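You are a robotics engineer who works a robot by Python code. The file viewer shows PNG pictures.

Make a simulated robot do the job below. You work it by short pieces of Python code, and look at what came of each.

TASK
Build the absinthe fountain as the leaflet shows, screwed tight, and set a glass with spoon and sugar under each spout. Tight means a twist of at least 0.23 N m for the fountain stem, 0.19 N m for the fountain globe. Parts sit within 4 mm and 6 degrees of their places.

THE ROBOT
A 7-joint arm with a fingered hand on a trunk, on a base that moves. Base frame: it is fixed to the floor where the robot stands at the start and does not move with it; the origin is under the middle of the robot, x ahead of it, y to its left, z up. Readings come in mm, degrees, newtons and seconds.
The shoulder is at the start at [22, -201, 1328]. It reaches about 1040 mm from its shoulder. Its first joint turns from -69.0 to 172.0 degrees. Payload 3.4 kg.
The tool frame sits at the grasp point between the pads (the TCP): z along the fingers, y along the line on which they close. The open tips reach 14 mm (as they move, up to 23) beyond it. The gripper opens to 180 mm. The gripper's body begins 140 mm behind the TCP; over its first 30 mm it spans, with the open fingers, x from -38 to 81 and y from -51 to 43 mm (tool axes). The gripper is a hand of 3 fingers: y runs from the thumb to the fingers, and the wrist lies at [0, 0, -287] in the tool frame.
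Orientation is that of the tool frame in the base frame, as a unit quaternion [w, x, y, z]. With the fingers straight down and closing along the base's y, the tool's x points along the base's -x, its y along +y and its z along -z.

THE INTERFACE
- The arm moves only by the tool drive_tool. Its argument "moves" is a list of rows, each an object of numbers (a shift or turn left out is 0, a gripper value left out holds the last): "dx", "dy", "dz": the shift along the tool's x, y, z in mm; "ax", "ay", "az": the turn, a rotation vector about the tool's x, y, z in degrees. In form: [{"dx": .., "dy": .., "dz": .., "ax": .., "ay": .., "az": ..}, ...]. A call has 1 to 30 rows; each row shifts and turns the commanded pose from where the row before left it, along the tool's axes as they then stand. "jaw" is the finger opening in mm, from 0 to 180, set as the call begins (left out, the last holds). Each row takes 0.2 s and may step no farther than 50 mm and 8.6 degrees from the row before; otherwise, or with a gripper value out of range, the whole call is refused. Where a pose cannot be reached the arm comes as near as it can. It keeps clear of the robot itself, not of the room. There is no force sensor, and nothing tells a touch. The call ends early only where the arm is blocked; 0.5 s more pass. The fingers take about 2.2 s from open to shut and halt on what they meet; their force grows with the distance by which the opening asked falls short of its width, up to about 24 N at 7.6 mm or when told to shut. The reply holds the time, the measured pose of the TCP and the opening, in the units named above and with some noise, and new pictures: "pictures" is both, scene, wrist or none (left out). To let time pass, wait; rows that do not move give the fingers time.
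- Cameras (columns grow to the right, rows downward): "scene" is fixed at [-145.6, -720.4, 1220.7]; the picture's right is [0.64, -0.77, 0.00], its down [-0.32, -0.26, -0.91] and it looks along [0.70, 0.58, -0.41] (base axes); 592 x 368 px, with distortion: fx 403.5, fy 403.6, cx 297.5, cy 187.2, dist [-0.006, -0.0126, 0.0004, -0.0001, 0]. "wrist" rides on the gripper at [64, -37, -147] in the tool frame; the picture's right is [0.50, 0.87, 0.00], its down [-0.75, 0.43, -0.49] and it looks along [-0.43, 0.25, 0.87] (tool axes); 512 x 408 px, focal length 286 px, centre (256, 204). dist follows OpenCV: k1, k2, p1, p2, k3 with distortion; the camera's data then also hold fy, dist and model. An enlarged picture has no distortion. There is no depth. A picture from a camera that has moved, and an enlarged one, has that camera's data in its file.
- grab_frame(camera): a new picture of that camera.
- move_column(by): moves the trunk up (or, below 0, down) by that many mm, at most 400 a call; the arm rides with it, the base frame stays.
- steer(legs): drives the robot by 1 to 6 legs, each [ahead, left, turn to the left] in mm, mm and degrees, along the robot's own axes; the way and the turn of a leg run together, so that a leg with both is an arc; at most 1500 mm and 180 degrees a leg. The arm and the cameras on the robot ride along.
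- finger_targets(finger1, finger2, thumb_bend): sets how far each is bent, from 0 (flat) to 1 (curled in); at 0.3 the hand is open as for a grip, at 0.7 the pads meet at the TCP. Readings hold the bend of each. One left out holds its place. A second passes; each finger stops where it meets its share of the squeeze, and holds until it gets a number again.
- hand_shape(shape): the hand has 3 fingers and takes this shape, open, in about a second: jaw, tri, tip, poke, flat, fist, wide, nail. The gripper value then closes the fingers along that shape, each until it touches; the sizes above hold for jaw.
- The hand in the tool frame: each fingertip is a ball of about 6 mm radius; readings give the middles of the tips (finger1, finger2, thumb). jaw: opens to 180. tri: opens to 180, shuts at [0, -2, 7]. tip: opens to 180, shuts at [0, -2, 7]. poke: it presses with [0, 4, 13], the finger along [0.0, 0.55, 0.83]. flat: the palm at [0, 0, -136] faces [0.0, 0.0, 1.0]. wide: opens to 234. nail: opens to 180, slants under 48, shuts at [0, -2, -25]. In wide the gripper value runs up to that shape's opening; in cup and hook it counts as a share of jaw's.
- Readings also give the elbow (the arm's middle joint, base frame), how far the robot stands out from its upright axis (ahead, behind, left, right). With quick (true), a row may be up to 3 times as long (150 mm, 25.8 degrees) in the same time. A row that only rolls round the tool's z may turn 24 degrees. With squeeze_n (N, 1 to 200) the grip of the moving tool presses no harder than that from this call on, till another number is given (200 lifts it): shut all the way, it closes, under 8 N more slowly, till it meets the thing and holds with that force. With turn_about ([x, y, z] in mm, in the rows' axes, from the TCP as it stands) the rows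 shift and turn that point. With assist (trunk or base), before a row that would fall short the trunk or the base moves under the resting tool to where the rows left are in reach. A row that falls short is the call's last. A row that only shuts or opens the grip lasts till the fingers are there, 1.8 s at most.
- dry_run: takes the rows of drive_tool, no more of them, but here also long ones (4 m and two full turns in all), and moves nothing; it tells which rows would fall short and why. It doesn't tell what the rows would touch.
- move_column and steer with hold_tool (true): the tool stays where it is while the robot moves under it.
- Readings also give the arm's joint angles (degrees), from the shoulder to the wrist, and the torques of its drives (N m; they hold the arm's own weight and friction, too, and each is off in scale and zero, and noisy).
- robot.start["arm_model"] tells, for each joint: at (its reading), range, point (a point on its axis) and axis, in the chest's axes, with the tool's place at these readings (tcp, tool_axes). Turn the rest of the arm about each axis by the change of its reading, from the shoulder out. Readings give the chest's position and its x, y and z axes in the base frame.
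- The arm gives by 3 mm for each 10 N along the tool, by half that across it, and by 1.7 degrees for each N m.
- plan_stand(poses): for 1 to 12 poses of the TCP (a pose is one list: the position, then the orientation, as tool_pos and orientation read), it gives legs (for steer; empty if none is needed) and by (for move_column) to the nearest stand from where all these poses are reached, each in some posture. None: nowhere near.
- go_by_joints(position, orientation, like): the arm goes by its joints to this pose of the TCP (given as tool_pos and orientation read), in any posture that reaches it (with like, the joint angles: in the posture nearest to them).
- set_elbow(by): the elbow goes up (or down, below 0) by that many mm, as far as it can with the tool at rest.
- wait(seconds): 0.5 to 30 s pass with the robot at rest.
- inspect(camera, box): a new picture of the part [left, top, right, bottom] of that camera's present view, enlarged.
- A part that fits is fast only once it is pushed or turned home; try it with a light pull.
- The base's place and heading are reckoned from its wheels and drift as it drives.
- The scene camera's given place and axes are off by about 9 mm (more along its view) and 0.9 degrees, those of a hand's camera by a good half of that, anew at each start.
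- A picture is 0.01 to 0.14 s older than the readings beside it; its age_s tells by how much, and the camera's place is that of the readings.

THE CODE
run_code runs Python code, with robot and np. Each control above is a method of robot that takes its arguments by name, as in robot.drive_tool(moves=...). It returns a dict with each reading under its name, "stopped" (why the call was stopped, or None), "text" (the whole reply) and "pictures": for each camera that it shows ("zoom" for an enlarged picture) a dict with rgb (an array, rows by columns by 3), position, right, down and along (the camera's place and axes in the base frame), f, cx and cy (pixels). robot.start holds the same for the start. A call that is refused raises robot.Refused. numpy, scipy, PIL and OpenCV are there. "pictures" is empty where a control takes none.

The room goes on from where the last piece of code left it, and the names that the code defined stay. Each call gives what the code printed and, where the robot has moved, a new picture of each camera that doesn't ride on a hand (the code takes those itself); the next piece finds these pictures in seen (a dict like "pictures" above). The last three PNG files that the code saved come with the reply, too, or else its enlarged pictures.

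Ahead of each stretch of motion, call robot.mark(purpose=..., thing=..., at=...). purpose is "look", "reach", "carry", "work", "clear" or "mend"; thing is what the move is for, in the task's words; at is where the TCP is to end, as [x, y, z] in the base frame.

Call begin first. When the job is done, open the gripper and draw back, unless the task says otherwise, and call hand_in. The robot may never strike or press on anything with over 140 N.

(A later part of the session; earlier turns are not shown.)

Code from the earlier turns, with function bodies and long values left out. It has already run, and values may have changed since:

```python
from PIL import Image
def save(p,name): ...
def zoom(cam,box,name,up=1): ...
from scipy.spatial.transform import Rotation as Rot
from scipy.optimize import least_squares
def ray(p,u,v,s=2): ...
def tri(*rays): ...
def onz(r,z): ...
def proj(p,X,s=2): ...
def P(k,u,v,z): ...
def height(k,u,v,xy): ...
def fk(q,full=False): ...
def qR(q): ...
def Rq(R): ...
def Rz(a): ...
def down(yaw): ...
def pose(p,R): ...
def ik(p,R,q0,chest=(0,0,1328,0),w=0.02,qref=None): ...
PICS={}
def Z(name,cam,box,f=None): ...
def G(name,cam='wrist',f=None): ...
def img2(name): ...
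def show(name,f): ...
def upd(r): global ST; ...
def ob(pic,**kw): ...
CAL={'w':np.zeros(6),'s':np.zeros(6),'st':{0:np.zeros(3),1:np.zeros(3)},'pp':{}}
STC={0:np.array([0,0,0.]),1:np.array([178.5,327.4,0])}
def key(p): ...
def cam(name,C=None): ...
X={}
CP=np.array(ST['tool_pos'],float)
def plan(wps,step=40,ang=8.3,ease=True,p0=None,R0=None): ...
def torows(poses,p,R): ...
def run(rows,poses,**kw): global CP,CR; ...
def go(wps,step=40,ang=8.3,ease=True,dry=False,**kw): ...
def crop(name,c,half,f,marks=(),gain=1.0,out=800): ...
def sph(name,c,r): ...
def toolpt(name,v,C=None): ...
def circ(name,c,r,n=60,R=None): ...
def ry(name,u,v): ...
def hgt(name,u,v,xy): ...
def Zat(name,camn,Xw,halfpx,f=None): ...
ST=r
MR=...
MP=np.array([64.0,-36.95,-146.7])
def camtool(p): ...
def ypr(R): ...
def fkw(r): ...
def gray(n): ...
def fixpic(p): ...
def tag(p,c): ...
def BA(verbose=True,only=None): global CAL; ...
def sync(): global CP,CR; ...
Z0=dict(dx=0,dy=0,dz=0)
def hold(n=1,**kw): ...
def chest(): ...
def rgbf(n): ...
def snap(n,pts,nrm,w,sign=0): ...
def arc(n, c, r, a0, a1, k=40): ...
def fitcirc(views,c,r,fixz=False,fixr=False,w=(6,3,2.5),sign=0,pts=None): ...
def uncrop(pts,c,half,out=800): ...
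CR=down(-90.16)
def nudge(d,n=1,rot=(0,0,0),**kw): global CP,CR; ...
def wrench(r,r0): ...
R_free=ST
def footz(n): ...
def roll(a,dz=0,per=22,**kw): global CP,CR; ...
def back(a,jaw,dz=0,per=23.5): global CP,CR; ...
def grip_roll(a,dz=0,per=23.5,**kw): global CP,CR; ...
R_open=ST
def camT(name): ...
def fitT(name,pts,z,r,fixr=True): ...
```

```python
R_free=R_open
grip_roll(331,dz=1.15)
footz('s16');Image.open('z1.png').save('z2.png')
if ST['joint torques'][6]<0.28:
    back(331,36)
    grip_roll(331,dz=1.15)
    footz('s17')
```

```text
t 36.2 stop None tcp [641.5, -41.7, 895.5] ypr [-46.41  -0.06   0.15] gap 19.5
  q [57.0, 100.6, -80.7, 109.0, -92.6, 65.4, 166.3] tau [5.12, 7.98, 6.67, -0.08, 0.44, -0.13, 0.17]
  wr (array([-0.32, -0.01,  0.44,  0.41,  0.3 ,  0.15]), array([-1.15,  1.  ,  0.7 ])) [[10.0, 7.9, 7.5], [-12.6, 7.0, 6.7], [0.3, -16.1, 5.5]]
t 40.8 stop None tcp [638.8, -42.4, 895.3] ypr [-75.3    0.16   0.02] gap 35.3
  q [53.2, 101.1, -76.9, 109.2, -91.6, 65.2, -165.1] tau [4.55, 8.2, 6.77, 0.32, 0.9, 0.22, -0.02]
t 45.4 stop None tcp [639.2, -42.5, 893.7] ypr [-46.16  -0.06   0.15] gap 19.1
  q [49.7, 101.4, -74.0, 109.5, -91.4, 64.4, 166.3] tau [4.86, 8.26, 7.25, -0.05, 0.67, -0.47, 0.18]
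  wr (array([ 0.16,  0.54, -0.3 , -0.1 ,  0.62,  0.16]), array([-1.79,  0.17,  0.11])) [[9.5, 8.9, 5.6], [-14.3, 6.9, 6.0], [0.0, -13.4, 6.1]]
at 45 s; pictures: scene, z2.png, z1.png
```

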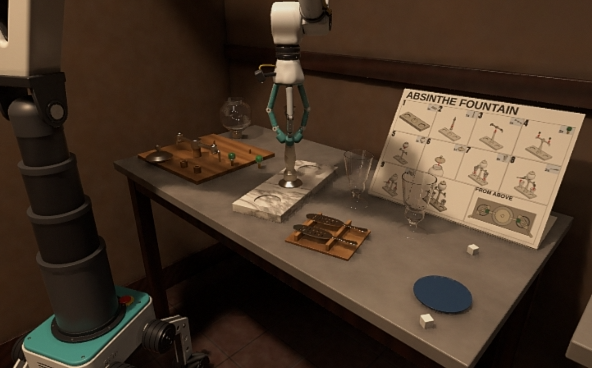

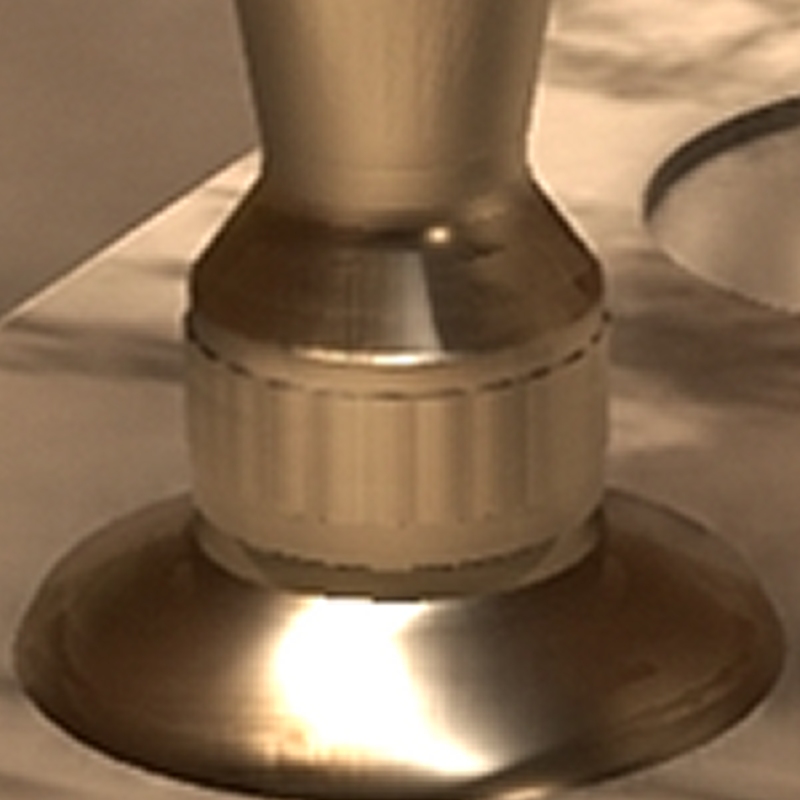

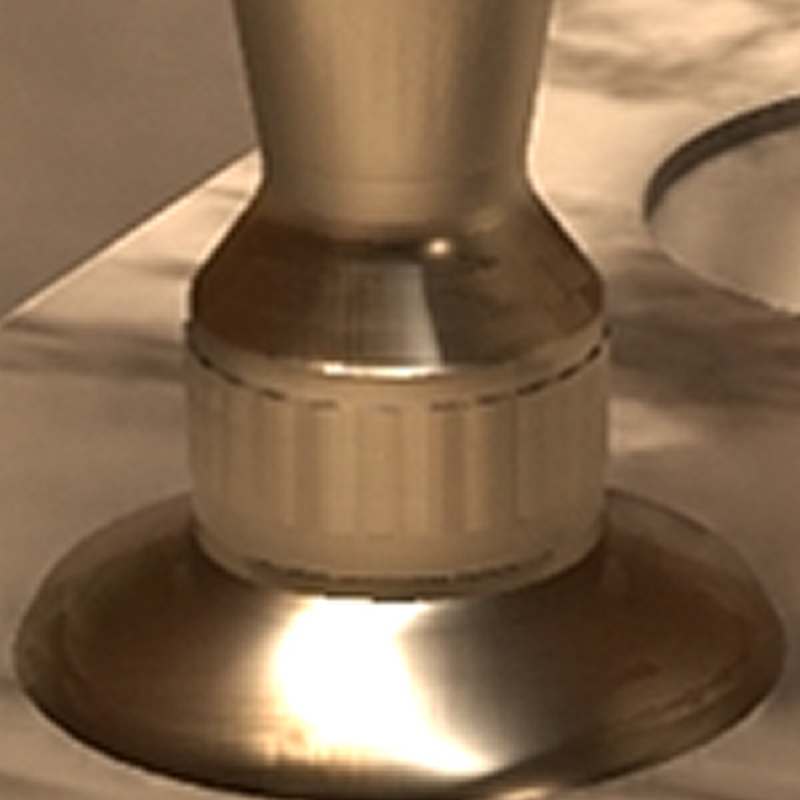

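```python
back(329,36)
grip_roll(329,dz=1.15)
footz('s18')
print(ST['elbow'])
```

```text
t 49.7 stop None tcp [640.5, -41.6, 893.9] ypr [-77.41   0.27  -0.22] gap 38.4
  q [48.9, 101.3, -73.2, 109.0, -90.8, 64.5, -163.0] tau [4.52, 9.12, 6.72, 0.26, 0.77, 0.24, 0.06]
t 54.1 stop None tcp [639.8, -39.5, 892.8] ypr [-46.26   0.2    0.17] gap 21.4
  q [49.8, 101.2, -74.1, 109.2, -91.2, 64.5, 166.1] tau [5.17, 10.37, 7.47, -1.26, 0.06, -0.24, 0.16]
  wr (array([ 0.63,  4.09, -2.07, -0.39,  0.91,  0.14]), array([-2.33,  2.94, -1.41])) [[10.2, 7.5, 5.9], [-13.1, 8.1, 7.0], [0.2, -14.0, 4.1]]
[375.3, -224.3, 1335.7]
at 54 s; pictures: scene, z1.png
```

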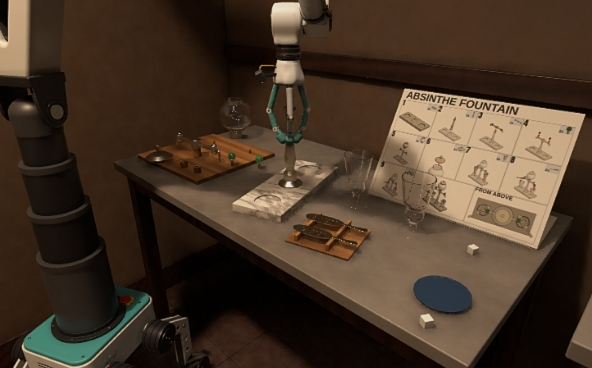

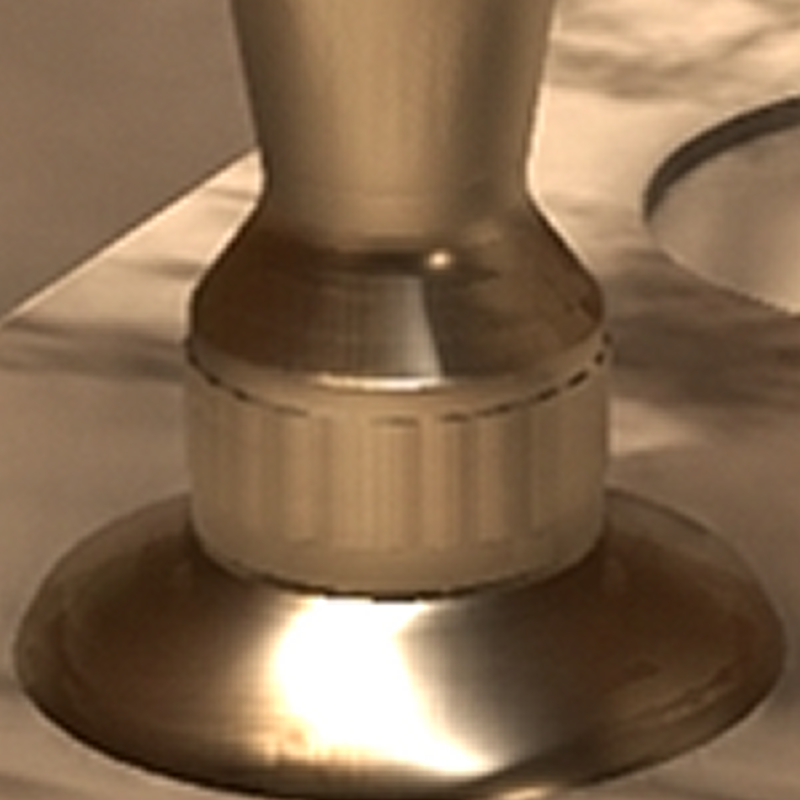

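```python
back(230,36);R_free=ST
grip_roll(92,dz=0.3)
tot=92
while ST['joint torques'][6]<0.3 and tot<200:
    roll(15,dz=0.05);tot+=15
print(tot)
footz('s19');G('w19full');Z('w19stem','wrist',[160,90,360,290],'z2.png');
```

```text
t 57.7 stop None tcp [639.4, -42.6, 892.1] ypr [-176.33    0.12   -0.11] gap 37.8
  q [51.5, 101.1, -75.9, 109.2, -91.7, 64.5, -63.7] tau [4.38, 9.01, 6.56, 0.45, 0.9, 0.05, 0.03]
t 60.3 stop None tcp [641.8, -41.4, 891.4] ypr [91.94 -0.32 -0.01] gap 20.4
  q [48.7, 101.5, -73.0, 109.2, -90.6, 64.3, 27.6] tau [4.58, 10.02, 6.89, -0.64, 0.45, 0.81, 0.14]
  wr (array([-2.4 ,  0.74, -1.85,  0.8 , -0.99,  0.11]), array([ 1.  ,  2.92, -2.78])) [[14.2, 6.9, 6.5], [-10.3, 8.0, 6.8], [-0.2, -13.1, 5.9]]
t 61.3 stop None tcp [642.2, -41.7, 891.3] ypr [76.68 -0.16  0.02] gap 20.4
  q [48.1, 101.5, -72.4, 109.2, -90.8, 64.2, 43.1] tau [4.43, 10.36, 6.52, -0.62, 0.3, 0.91, 0.09]
  wr (array([-1.31,  1.41, -1.63,  0.73, -0.72,  0.07]), array([ 1.19,  3.39, -2.24])) [[14.1, 8.0, 6.1], [-11.1, 7.6, 6.8], [-0.2, -13.1, 5.9]]
t 62.0 stop None tcp [642.0, -40.2, 892.4] ypr [62.01 -0.31  0.08] gap 20.1
  q [47.6, 101.6, -72.0, 109.2, -90.5, 63.9, 57.5] tau [3.64, 11.21, 5.75, 0.23, 0.7, 1.82, 0.23]
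  wr (array([ 2.62,  1.37, -3.9 ,  0.9 , -0.55,  0.2 ]), array([ 4.68,  3.74, -4.47])) [[15.0, 6.1, 5.7], [-9.6, 7.7, 6.8], [-0.2, -13.1, 5.9]]
t 62.8 stop None tcp [642.6, -41.5, 892.4] ypr [47.03 -0.45  0.18] gap 20.1
  q [47.0, 101.7, -71.6, 109.2, -90.4, 63.6, 72.5] tau [3.37, 11.46, 5.34, 0.15, 0.87, 2.12, 0.37]
  wr (array([ 3.09,  1.73, -4.06,  0.83, -0.75,  0.34]), array([ 5.82,  3.91, -5.04])) [[17.0, 4.1, 5.4], [-8.9, 9.1, 5.1], [-0.2, -13.1, 5.9]]
137
at 63 s; pictures: scene, z1.png, z2.png
```

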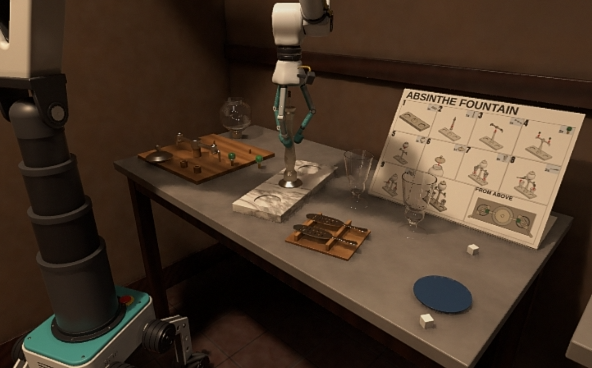

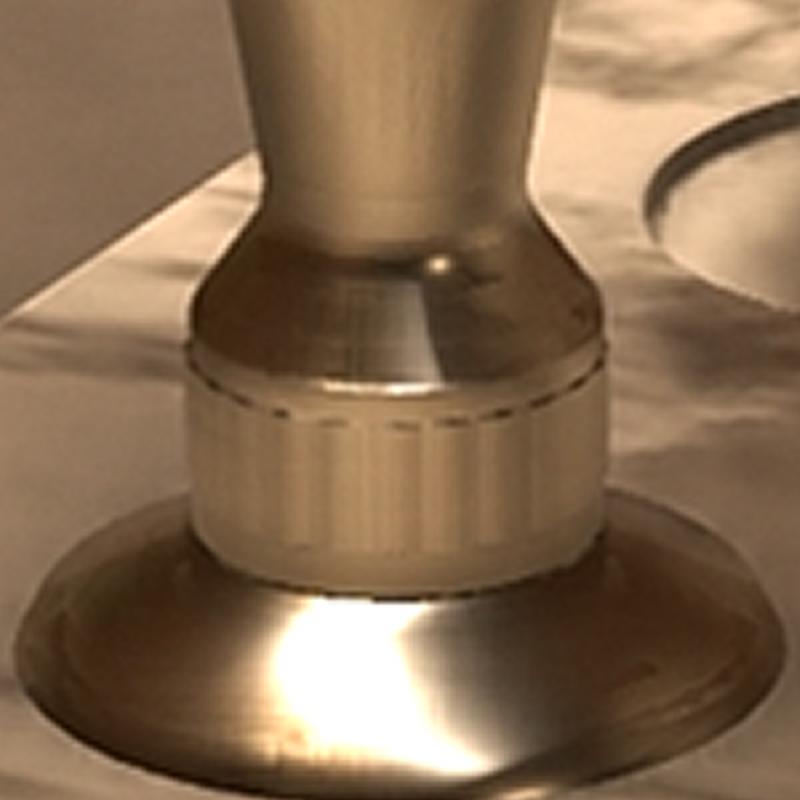

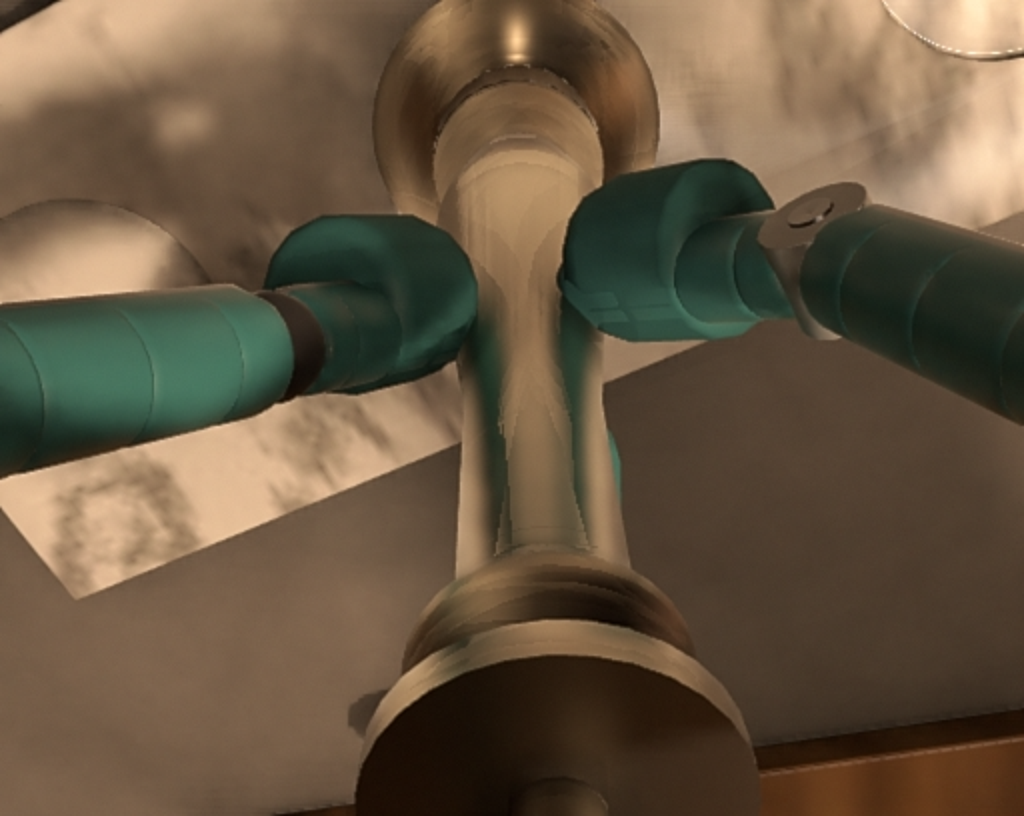

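```python
roll(12);Z('w20stem','wrist',[160,90,360,290])
if ST['joint torques'][6]<0.5: roll(10)
print([robot.wait(seconds=0.5)['joint torques'][6] for i in range(3)])
footz('s20');Z('w21stem','wrist',[160,90,360,290],'z2.png');
```

```text
t 63.6 stop None tcp [643.0, -41.9, 892.3] ypr [35.17 -0.51  0.08] gap 20.5
  q [46.6, 101.8, -71.3, 109.2, -90.4, 63.3, 84.4] tau [2.66, 10.49, 4.9, 0.28, 0.96, 1.81, 0.5]
  wr (array([ 2.72,  0.78, -1.36,  0.79, -0.67,  0.48]), array([ 5.27,  2.8 , -2.46])) [[16.1, 4.9, 5.8], [-8.9, 9.1, 5.1], [-0.1, -12.7, 4.7]]
[0.39, 0.45, 0.5]
at 65 s; pictures: scene, z1.png, z2.png
```

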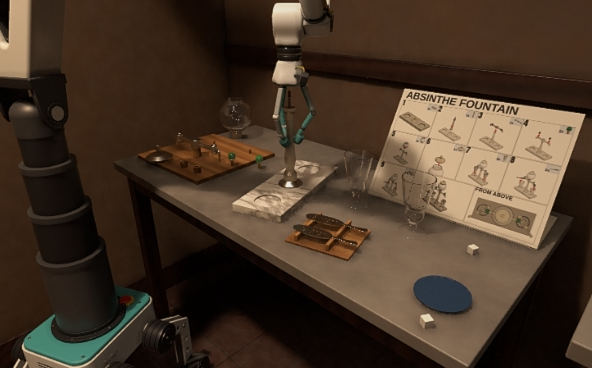

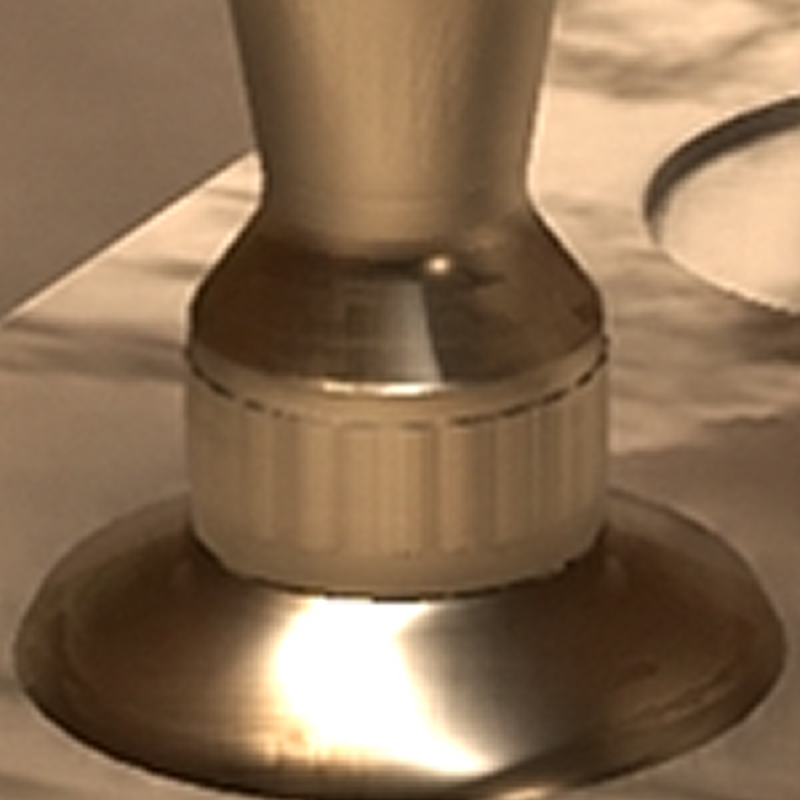

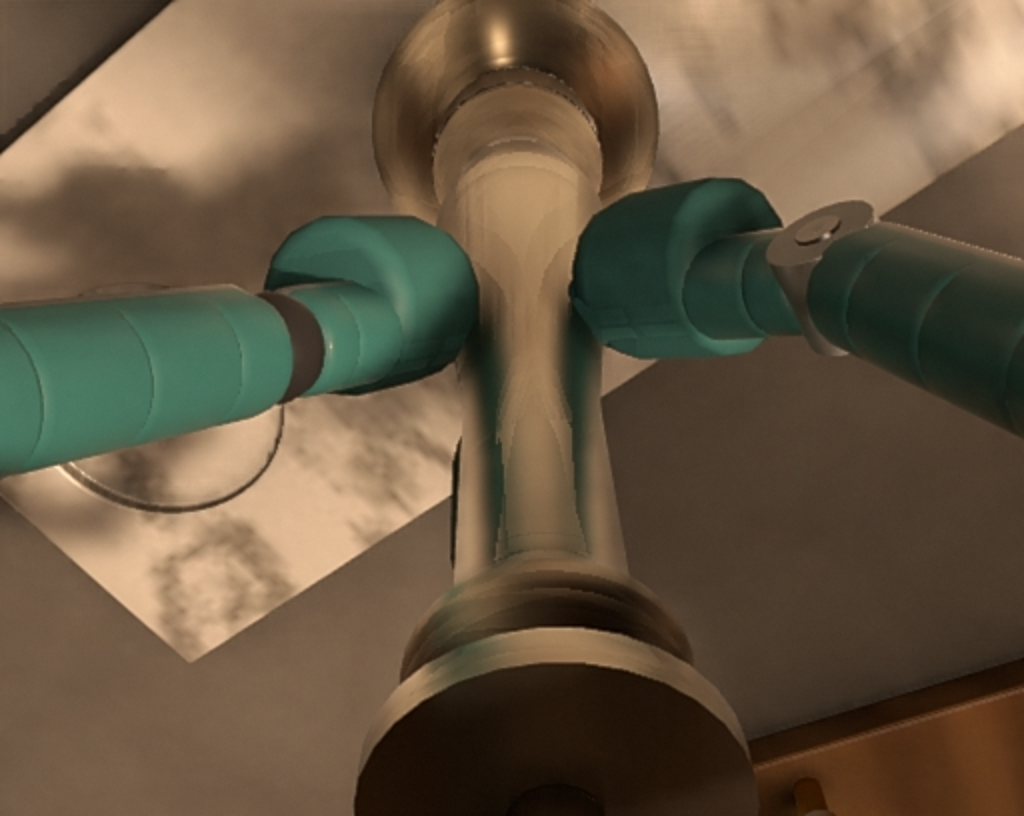

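```python
roll(10)
print([robot.wait(seconds=0.5)['joint torques'][6] for i in range(3)])
footz('s21');Z('w22stem','wrist',[160,90,360,290],'z2.png');
Zat('s21top','scene',(641,-42,990),50,'z3.png')
```

```text
t 65.9 stop None tcp [646.7, -47.9, 891.1] ypr [24.71 -0.61 -0.96] gap 6.1
  q [46.3, 101.8, -70.4, 109.6, -91.8, 63.8, 96.0] tau [1.38, 8.66, 3.57, 6.25, 4.09, 3.49, 0.14]
  wr (array([14.  , -5.48, -8.49,  0.52, -0.63,  0.13]), array([16.19, -4.06, -9.15])) [[-27.6, 3.7, -9.3], [-3.2, -20.7, -0.9], [0.4, -5.8, 4.1]]
[0.16, 0.08, 0.09]
at 67 s; pictures: scene, z1.png, z2.png, z3.png
```

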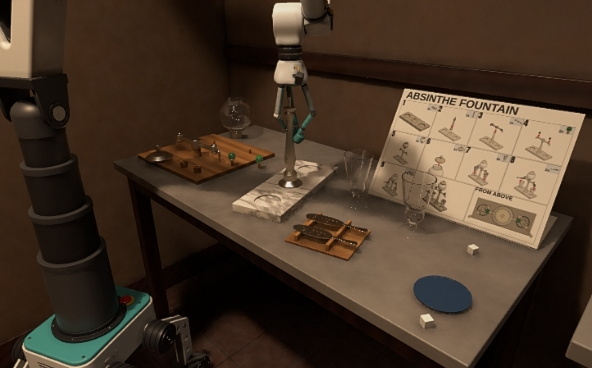

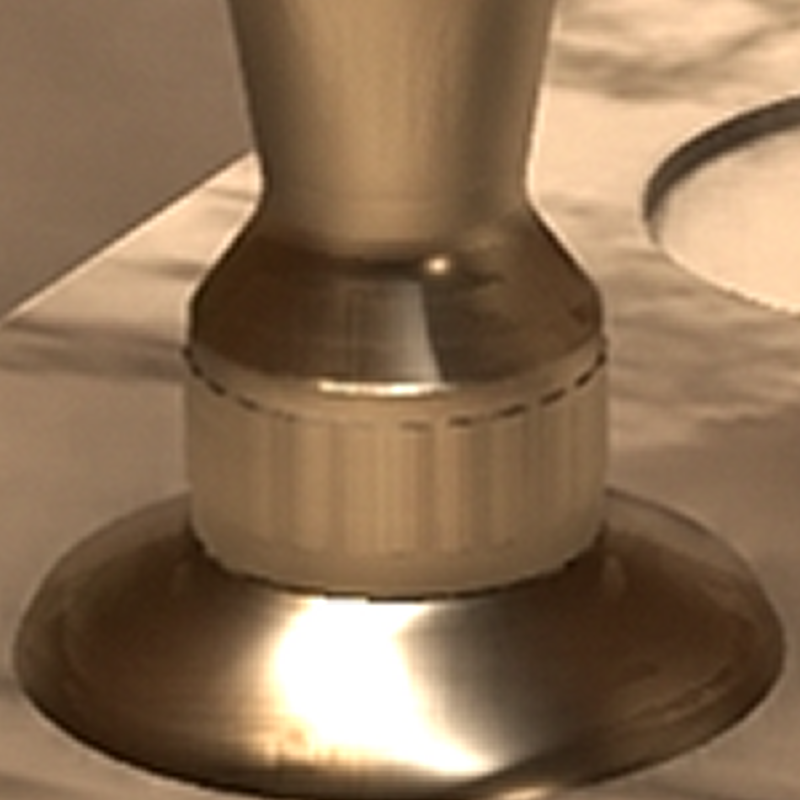

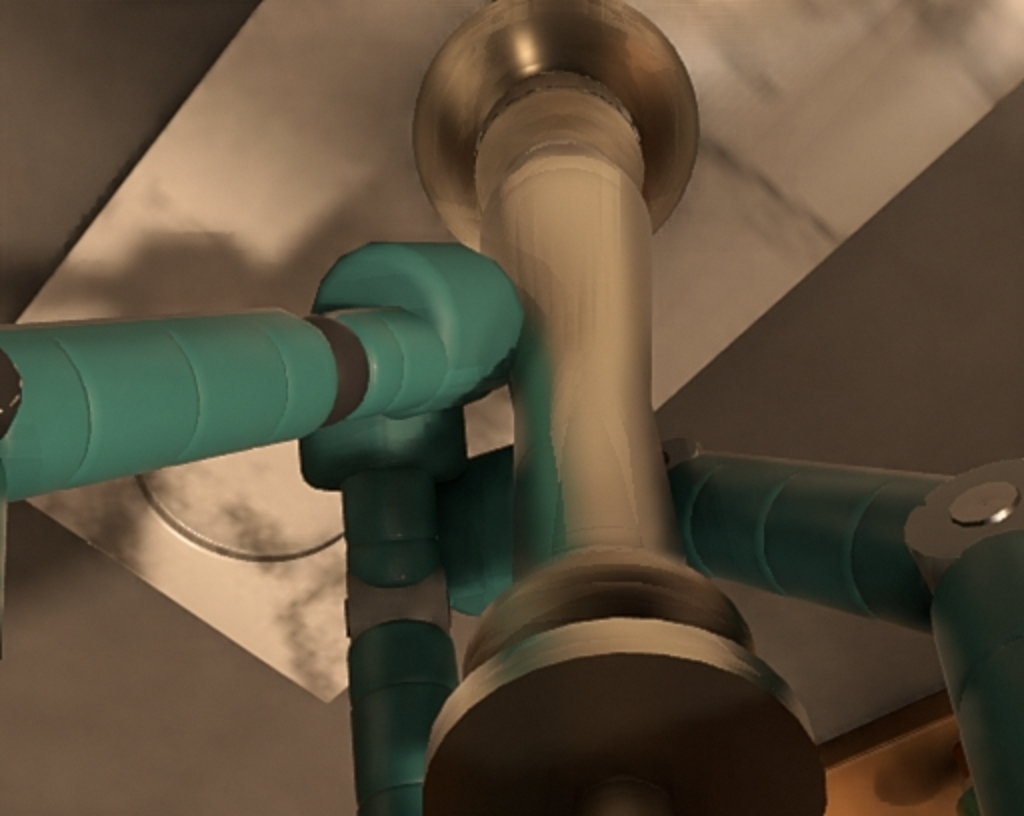

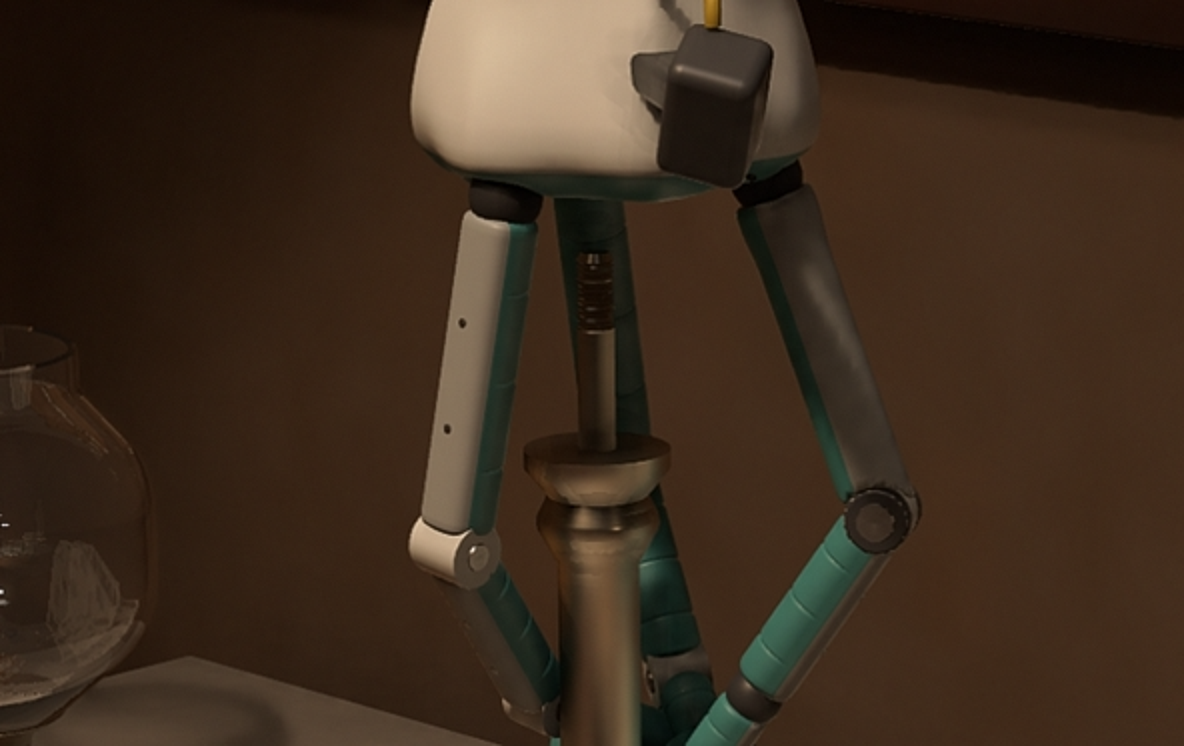

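```python
robot.mark(purpose='clear',thing='fountain stem',at=[640,-42,1045])
hold(1,jaw=70)
G('w23full',f='z2.png');footz('s23')
```

```text
t 69.2 stop None tcp [640.4, -41.9, 891.1] ypr [24.96 -0.22 -0.05] gap 69.7
  q [46.2, 101.9, -71.0, 109.4, -90.6, 63.5, 94.8] tau [4.83, 9.19, 6.58, -0.03, 0.77, 0.09, 0.03]
  tips [[35.8, 20.8, 7.6], [-35.0, 21.0, 7.2], [-0.4, -40.8, 6.6]]
at 69 s; pictures: scene, z2.png, z1.png
```

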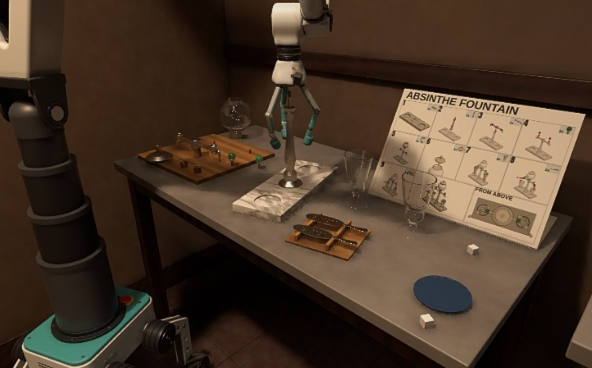

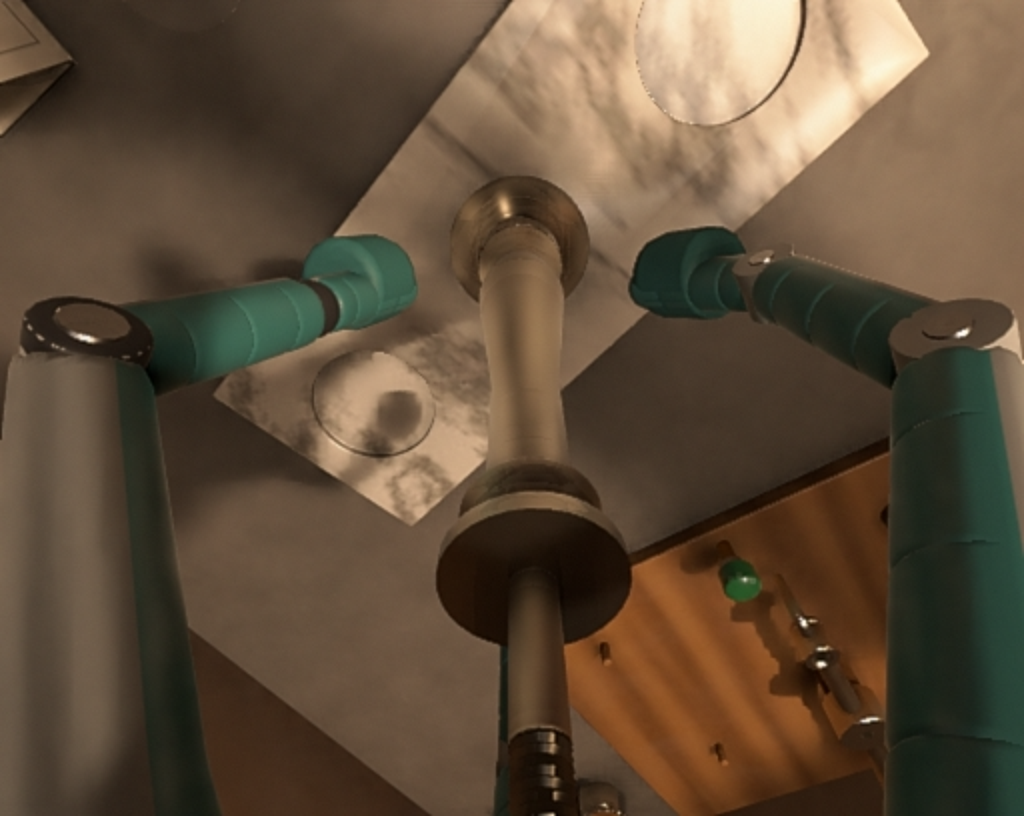

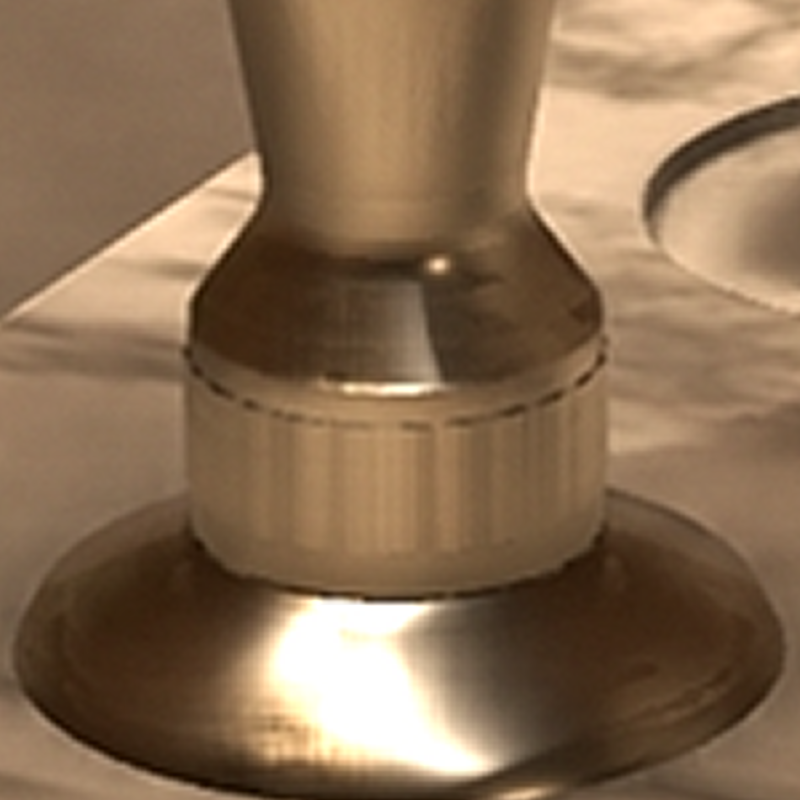

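```python
print(X['h1'],X['hub'],X['h2'],np.degrees(np.arctan2(*(X['h2']-X['h1'])[[1,0]])))
for a,b in [('b1','b4'),('b2','b3')]: print(np.degrees(np.arctan2(*(X[b]-X[a])[[1,0]])),np.linalg.norm(X[b]-X[a]))
print((X['b1']+X['b2']+X['b3']+X['b4'])/4)
CP=np.array([640.0,-42.1,891.3]);CR=down(25)
YA=np.degrees(np.arctan2(*(X['h2']-X['h1'])[[1,0]]))
robot.mark(purpose='reach',thing='spout arm',at=[629.6,353.6,812])
go([((640,-42,1020),down(28)),((638,20,1048),down(38)),((631,300,930),down(82)),((629.6,353.6,850),down(YA),25)],step=45,jaw=62)
G('w24full',f='z1.png');Z('w24hub','wrist',[190,90,330,230],'z2.png')
Zat('s24hub','scene',(629.6,353.6,820),50,'z3.png')
```

```text
[625.83 258.56 812.44] [629.58 353.6  812.  ] [633.32 447.59 812.35] 87.73259226062973
11.64239533672125 347.4411884187756
11.77065237800103 348.18691588513957
[640.71 -42.06 761.65]
t 73.3 stop None tcp [634.3, 354.9, 853.9] ypr [87.25 -0.08  0.08] gap 61.8
  q [52.7, 43.1, -65.2, 105.9, -116.7, 94.3, 78.9] tau [14.58, 2.54, 6.51, 4.39, 0.73, 0.03, 0.14]
  err [4.7 1.3 3.9] [ 0.08  0.08 -0.49] rows 18
at 73 s; pictures: scene, z1.png, z2.png, z3.png
```

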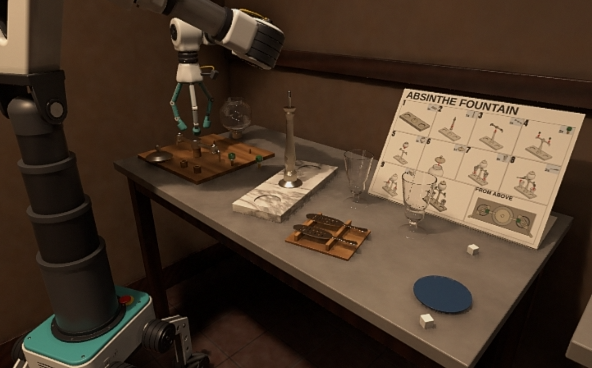

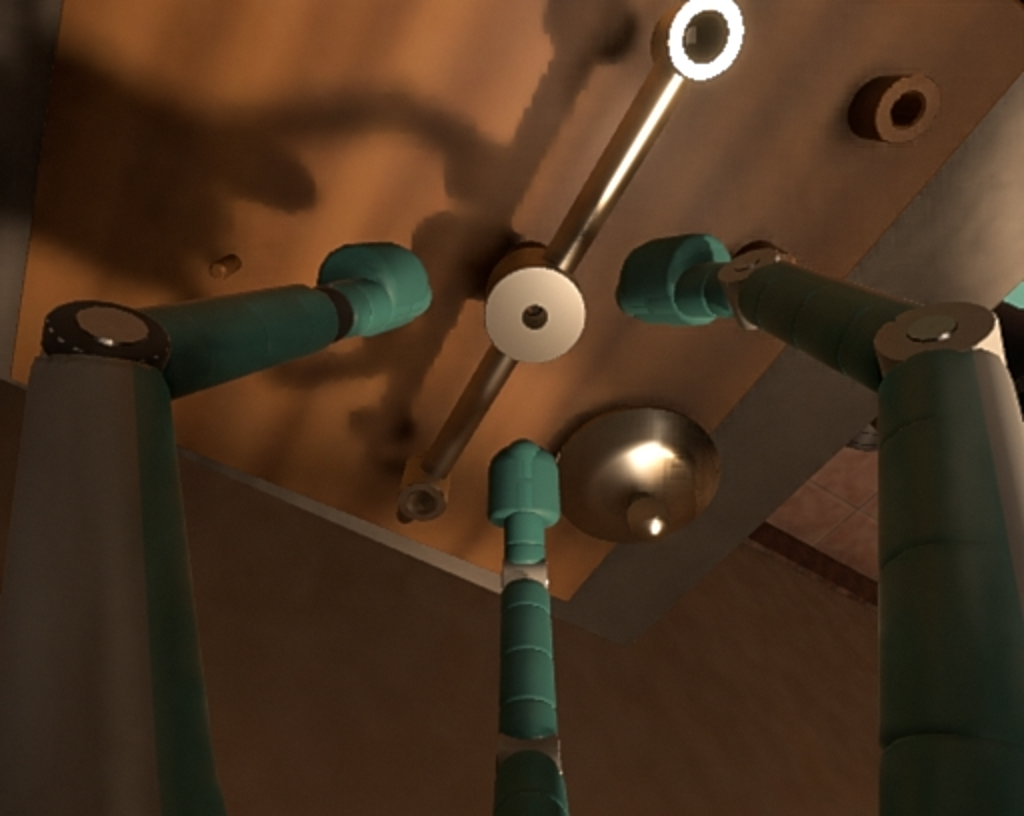

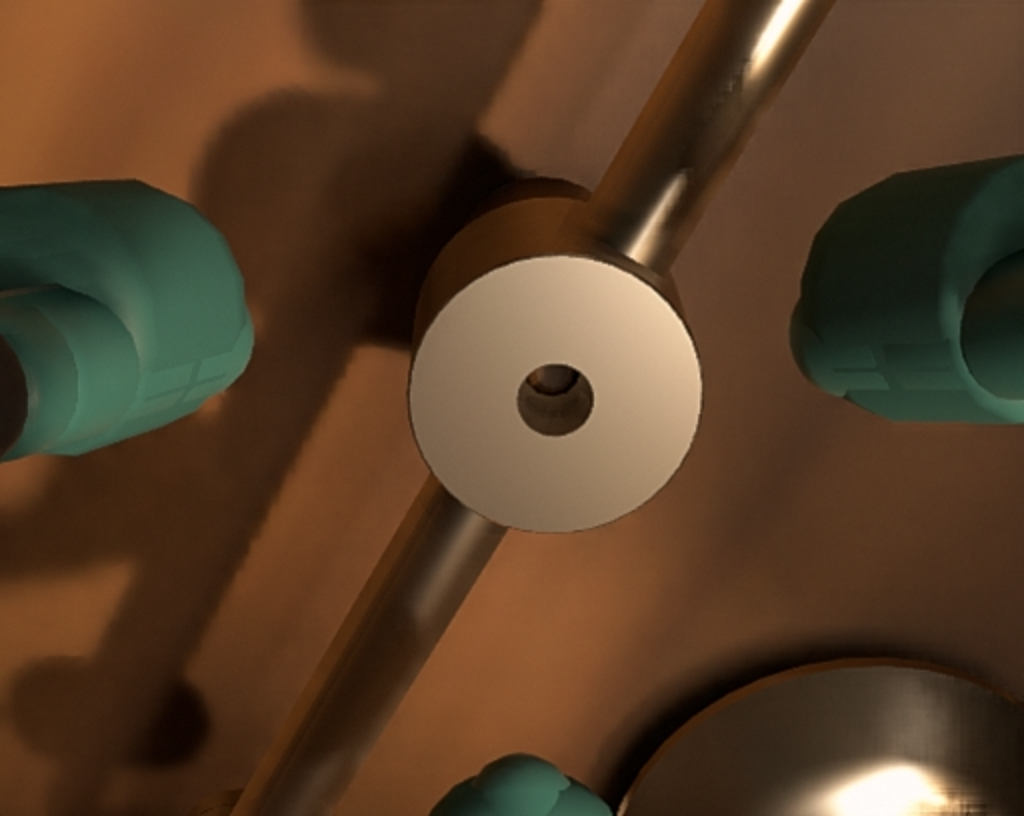

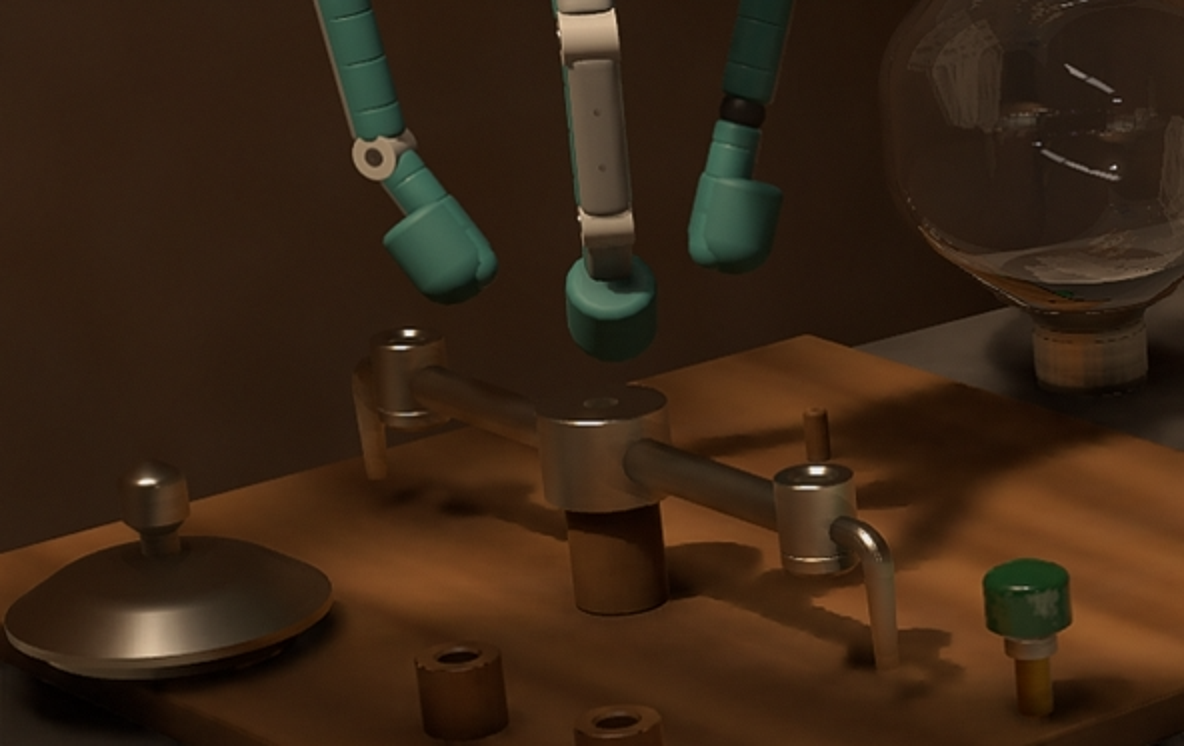

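```python
def pnp(obs,sp=1.0,sr=0.2,apply=True,verbose=True):
    """obs: list of (picture, point or name, uv); all pictures from one pose. Returns the tool pose in the map frame."""
    p=PICS[obs[0][0]]; s=CAL['st'][p['stand']];c=STC[p['stand']]
    t1,R1=camtool(p['rep']);t0=(p['tp']+t1)/2;R0=Rot.from_matrix([p['tR'],R1]).mean().as_matrix()
    t0=Rz(s[2])@(t0-c)+c+np.array([s[0],s[1],0]);R0=Rz(s[2])@R0
    def f(x):
        t=t0+x[:3];R=Rot.from_rotvec(np.radians(x[3:])).as_matrix()@R0;r=[]
        for n,P_,uv in obs:
            Pw=X[P_] if isinstance(P_,str) else np.array(P_,float)
            cm=camT(n);Pt=R.T@(Pw-t);sc=2*cm['f']/((Pt-cm['position'])@cm['along'])
            r.append((proj(cm,Pt)-np.array(uv))/np.hypot(1.0,0.25*sc))
        return np.r_[np.concatenate(r),x[:3]/sp,x[3:]/sr]
    o=least_squares(f,np.zeros(6),loss='soft_l1');t=t0+o.x[:3];R=Rot.from_rotvec(np.radians(o.x[3:])).as_matrix()@R0
    if verbose: print('pnp tool',t,ypr(R),'d',o.x,'res',o.fun[:-6].round(1))
    if apply: setpose(obs[0][0],t,R)
    return t,R
POSE={}
def setpose(n,t,R): POSE[key(PICS[n])]=(t,R)
_cam=cam
def cam(name,C=None):
    p=PICS[name] if isinstance(name,str) else name
    if C is None and p['cam']=='wrist' and key(p) in POSE:
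        t,R=POSE[key(p)];c=camT(name)
        return dict(position=t+R@c['position'],right=R@c['right'],down=R@c['down'],along=R@c['along'],f=c['f'],cx=c['cx'],cy=c['cy'])
    return _cam(name,C)
t,R=pnp([('w24hub','hub',(556,400)),('w24full','h1',(706,37)),('w24full','h2',(422,502)),('w24full','so1',(908,108)),('w24full','peg2',(218,270))])
fitcirc([('w24hub',-180,180)],X['hub'],18.2,fixz=True,w=(8,3))
fitcirc([('w24hub',-180,180)],X['hub'],4.6,fixz=True,w=(8,3));
for q in [(606,405),(610,490)]: print(hgt('s24hub',*q,X['hub']))
print(hgt('s24hub',886,665,X['hub'][:2]+(X['h1']-X['hub'])[:2]*116/94.6))
```

```text
pnp tool [634.04 354.89 853.47] [87.23 -0.39  0.01] d [ 0.23  0.02 -0.27  0.3  -0.11 -0.03] res [-0.3 -0.4  1.2 -2.1  0.3 -0.1 -1.   1.9 -0.1  1.5]
circle [629.47 353.73 812.  ] 17.52 rms 0.46 42
circle [629.49 353.76 812.  ] 4.6 rms 0.24 42
(array([630.38, 353.02, 811.27]), np.float64(0.2764819559400893))
(array([629.17, 353.89, 786.72]), np.float64(0.27853850830246324))
(array([625.84, 236.37, 763.68]), np.float64(0.26572725156935334))
at 73 s; pictures: none, as the robot has not moved
```

```python
CP=t.copy();CR=Rot.from_matrix([R,down(87.25)]).mean().as_matrix()
go([((629.5,353.7,830),down(YA)),((629.5,353.7,812.5),down(YA),9)],step=14,jaw=48)
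Z('w25hub','wrist',[190,120,330,260],'z1.png')
print(fitT('w25hub',snap('w25hub',*arc('w25hub',X['hub'],17.5,-180,180),12),0.5,17.5,False))
Zat('s25hub','scene',(629.6,353.6,820),50,'z3.png')
```

```text
t 74.6 stop None tcp [625.1, 353.9, 811.6] ypr [88.05  0.16 -0.16] gap 47.9
  q [49.0, 42.2, -67.5, 103.3, -120.8, 89.7, 77.3] tau [14.34, 2.58, 6.38, 4.47, 0.75, 0.06, 0.11]
  err [-4.4  0.2 -0.9] [-0.17 -0.16  0.32] rows 5
(array([ 0.08, -3.02, 17.74]), np.float64(0.16310210056952104))
at 75 s; pictures: scene, z1.png, z3.png
```

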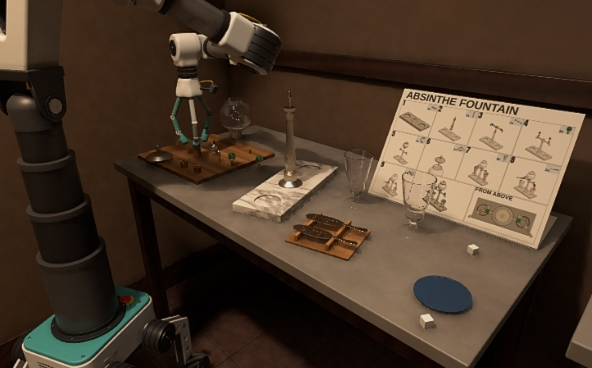

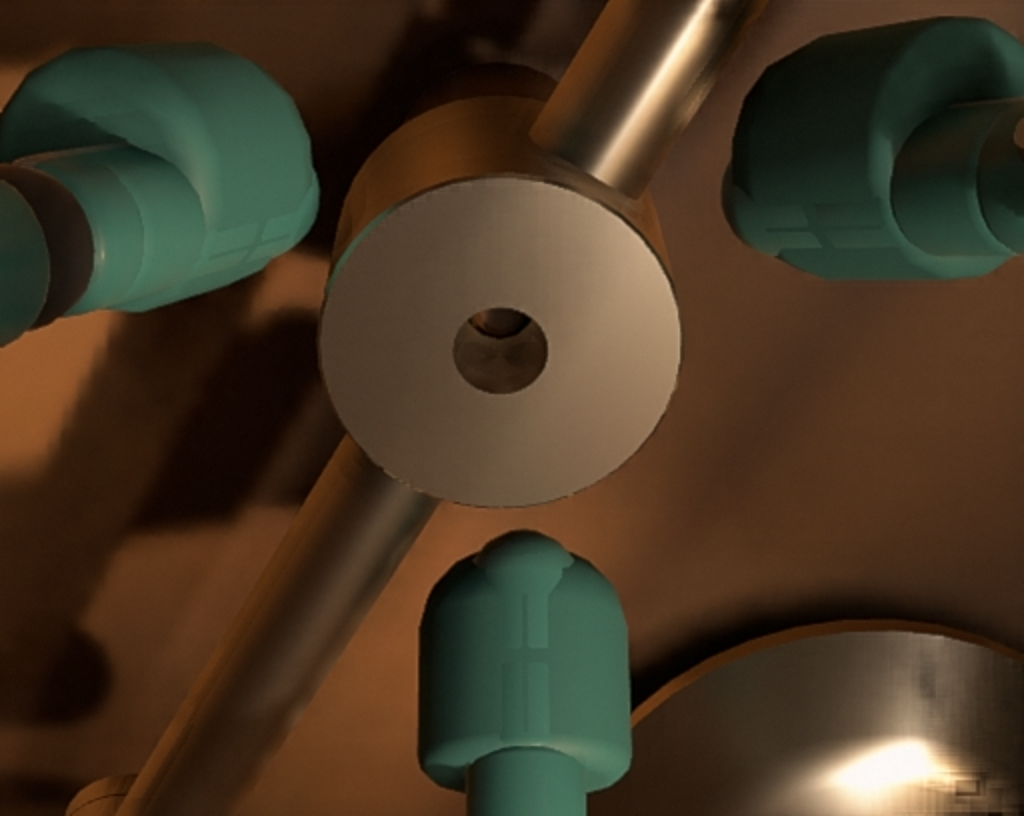

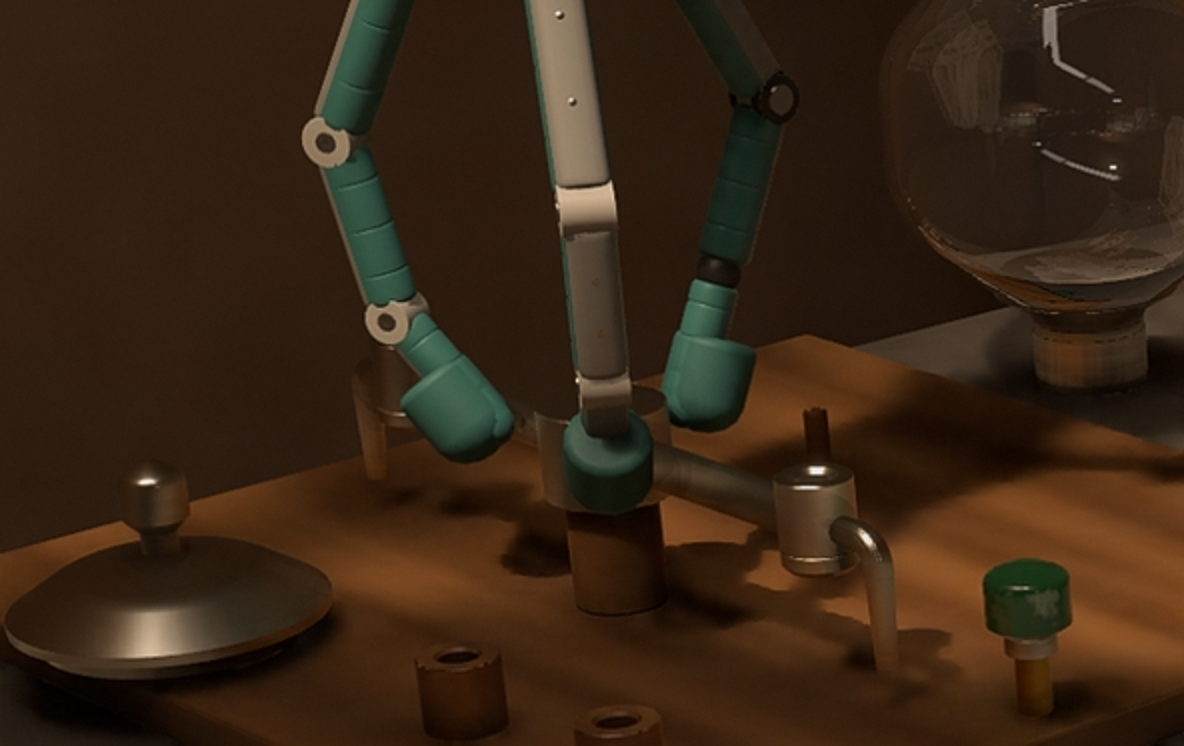

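```python
CP=np.array([626.5,353.8,811.8]);CR=down(88.0)
go([((629.4,353.7,812.4),down(87.8))],step=3)
Z('w26hub','wrist',[190,120,330,260])
c=fitT('w26hub',snap('w26hub',*arc('w26hub',X['hub'],17.5,-180,180),16),0.5,17.5,False);print(c)
if np.linalg.norm(c[0][:2])<1.5:
    hold(1,jaw=0,squeeze_n=16)
Z('w27hub','wrist',[190,120,330,260],'z1.png')
Zat('s27hub','scene',(629.6,353.6,820),50,'z3.png')
```

```text
t 75.1 stop None tcp [629.2, 353.1, 811.5] ypr [87.73  0.08  0.08] gap 47.9
  q [49.0, 42.4, -67.3, 102.8, -120.6, 89.6, 77.2] tau [14.49, 3.04, 6.6, 4.08, 0.96, 0.05, 0.15]
  err [-0.2 -0.6 -0.9] [-0.08  0.08 -0.07] rows 1
(array([-1.34,  0.44, 17.84]), np.float64(0.23762851270982904))
t 76.6 stop None tcp [629.4, 353.0, 811.3] ypr [87.73  0.16 -0.  ] gap 30.3
  q [49.0, 42.4, -67.3, 102.8, -120.6, 89.5, 77.2] tau [14.24, 2.27, 6.43, 4.61, 1.12, 0.2, 0.06]
  tips [[17.4, 10.5, 6.8], [-19.1, 11.9, 6.6], [0.0, -19.3, 5.8]]
at 77 s; pictures: scene, z1.png, z3.png
```

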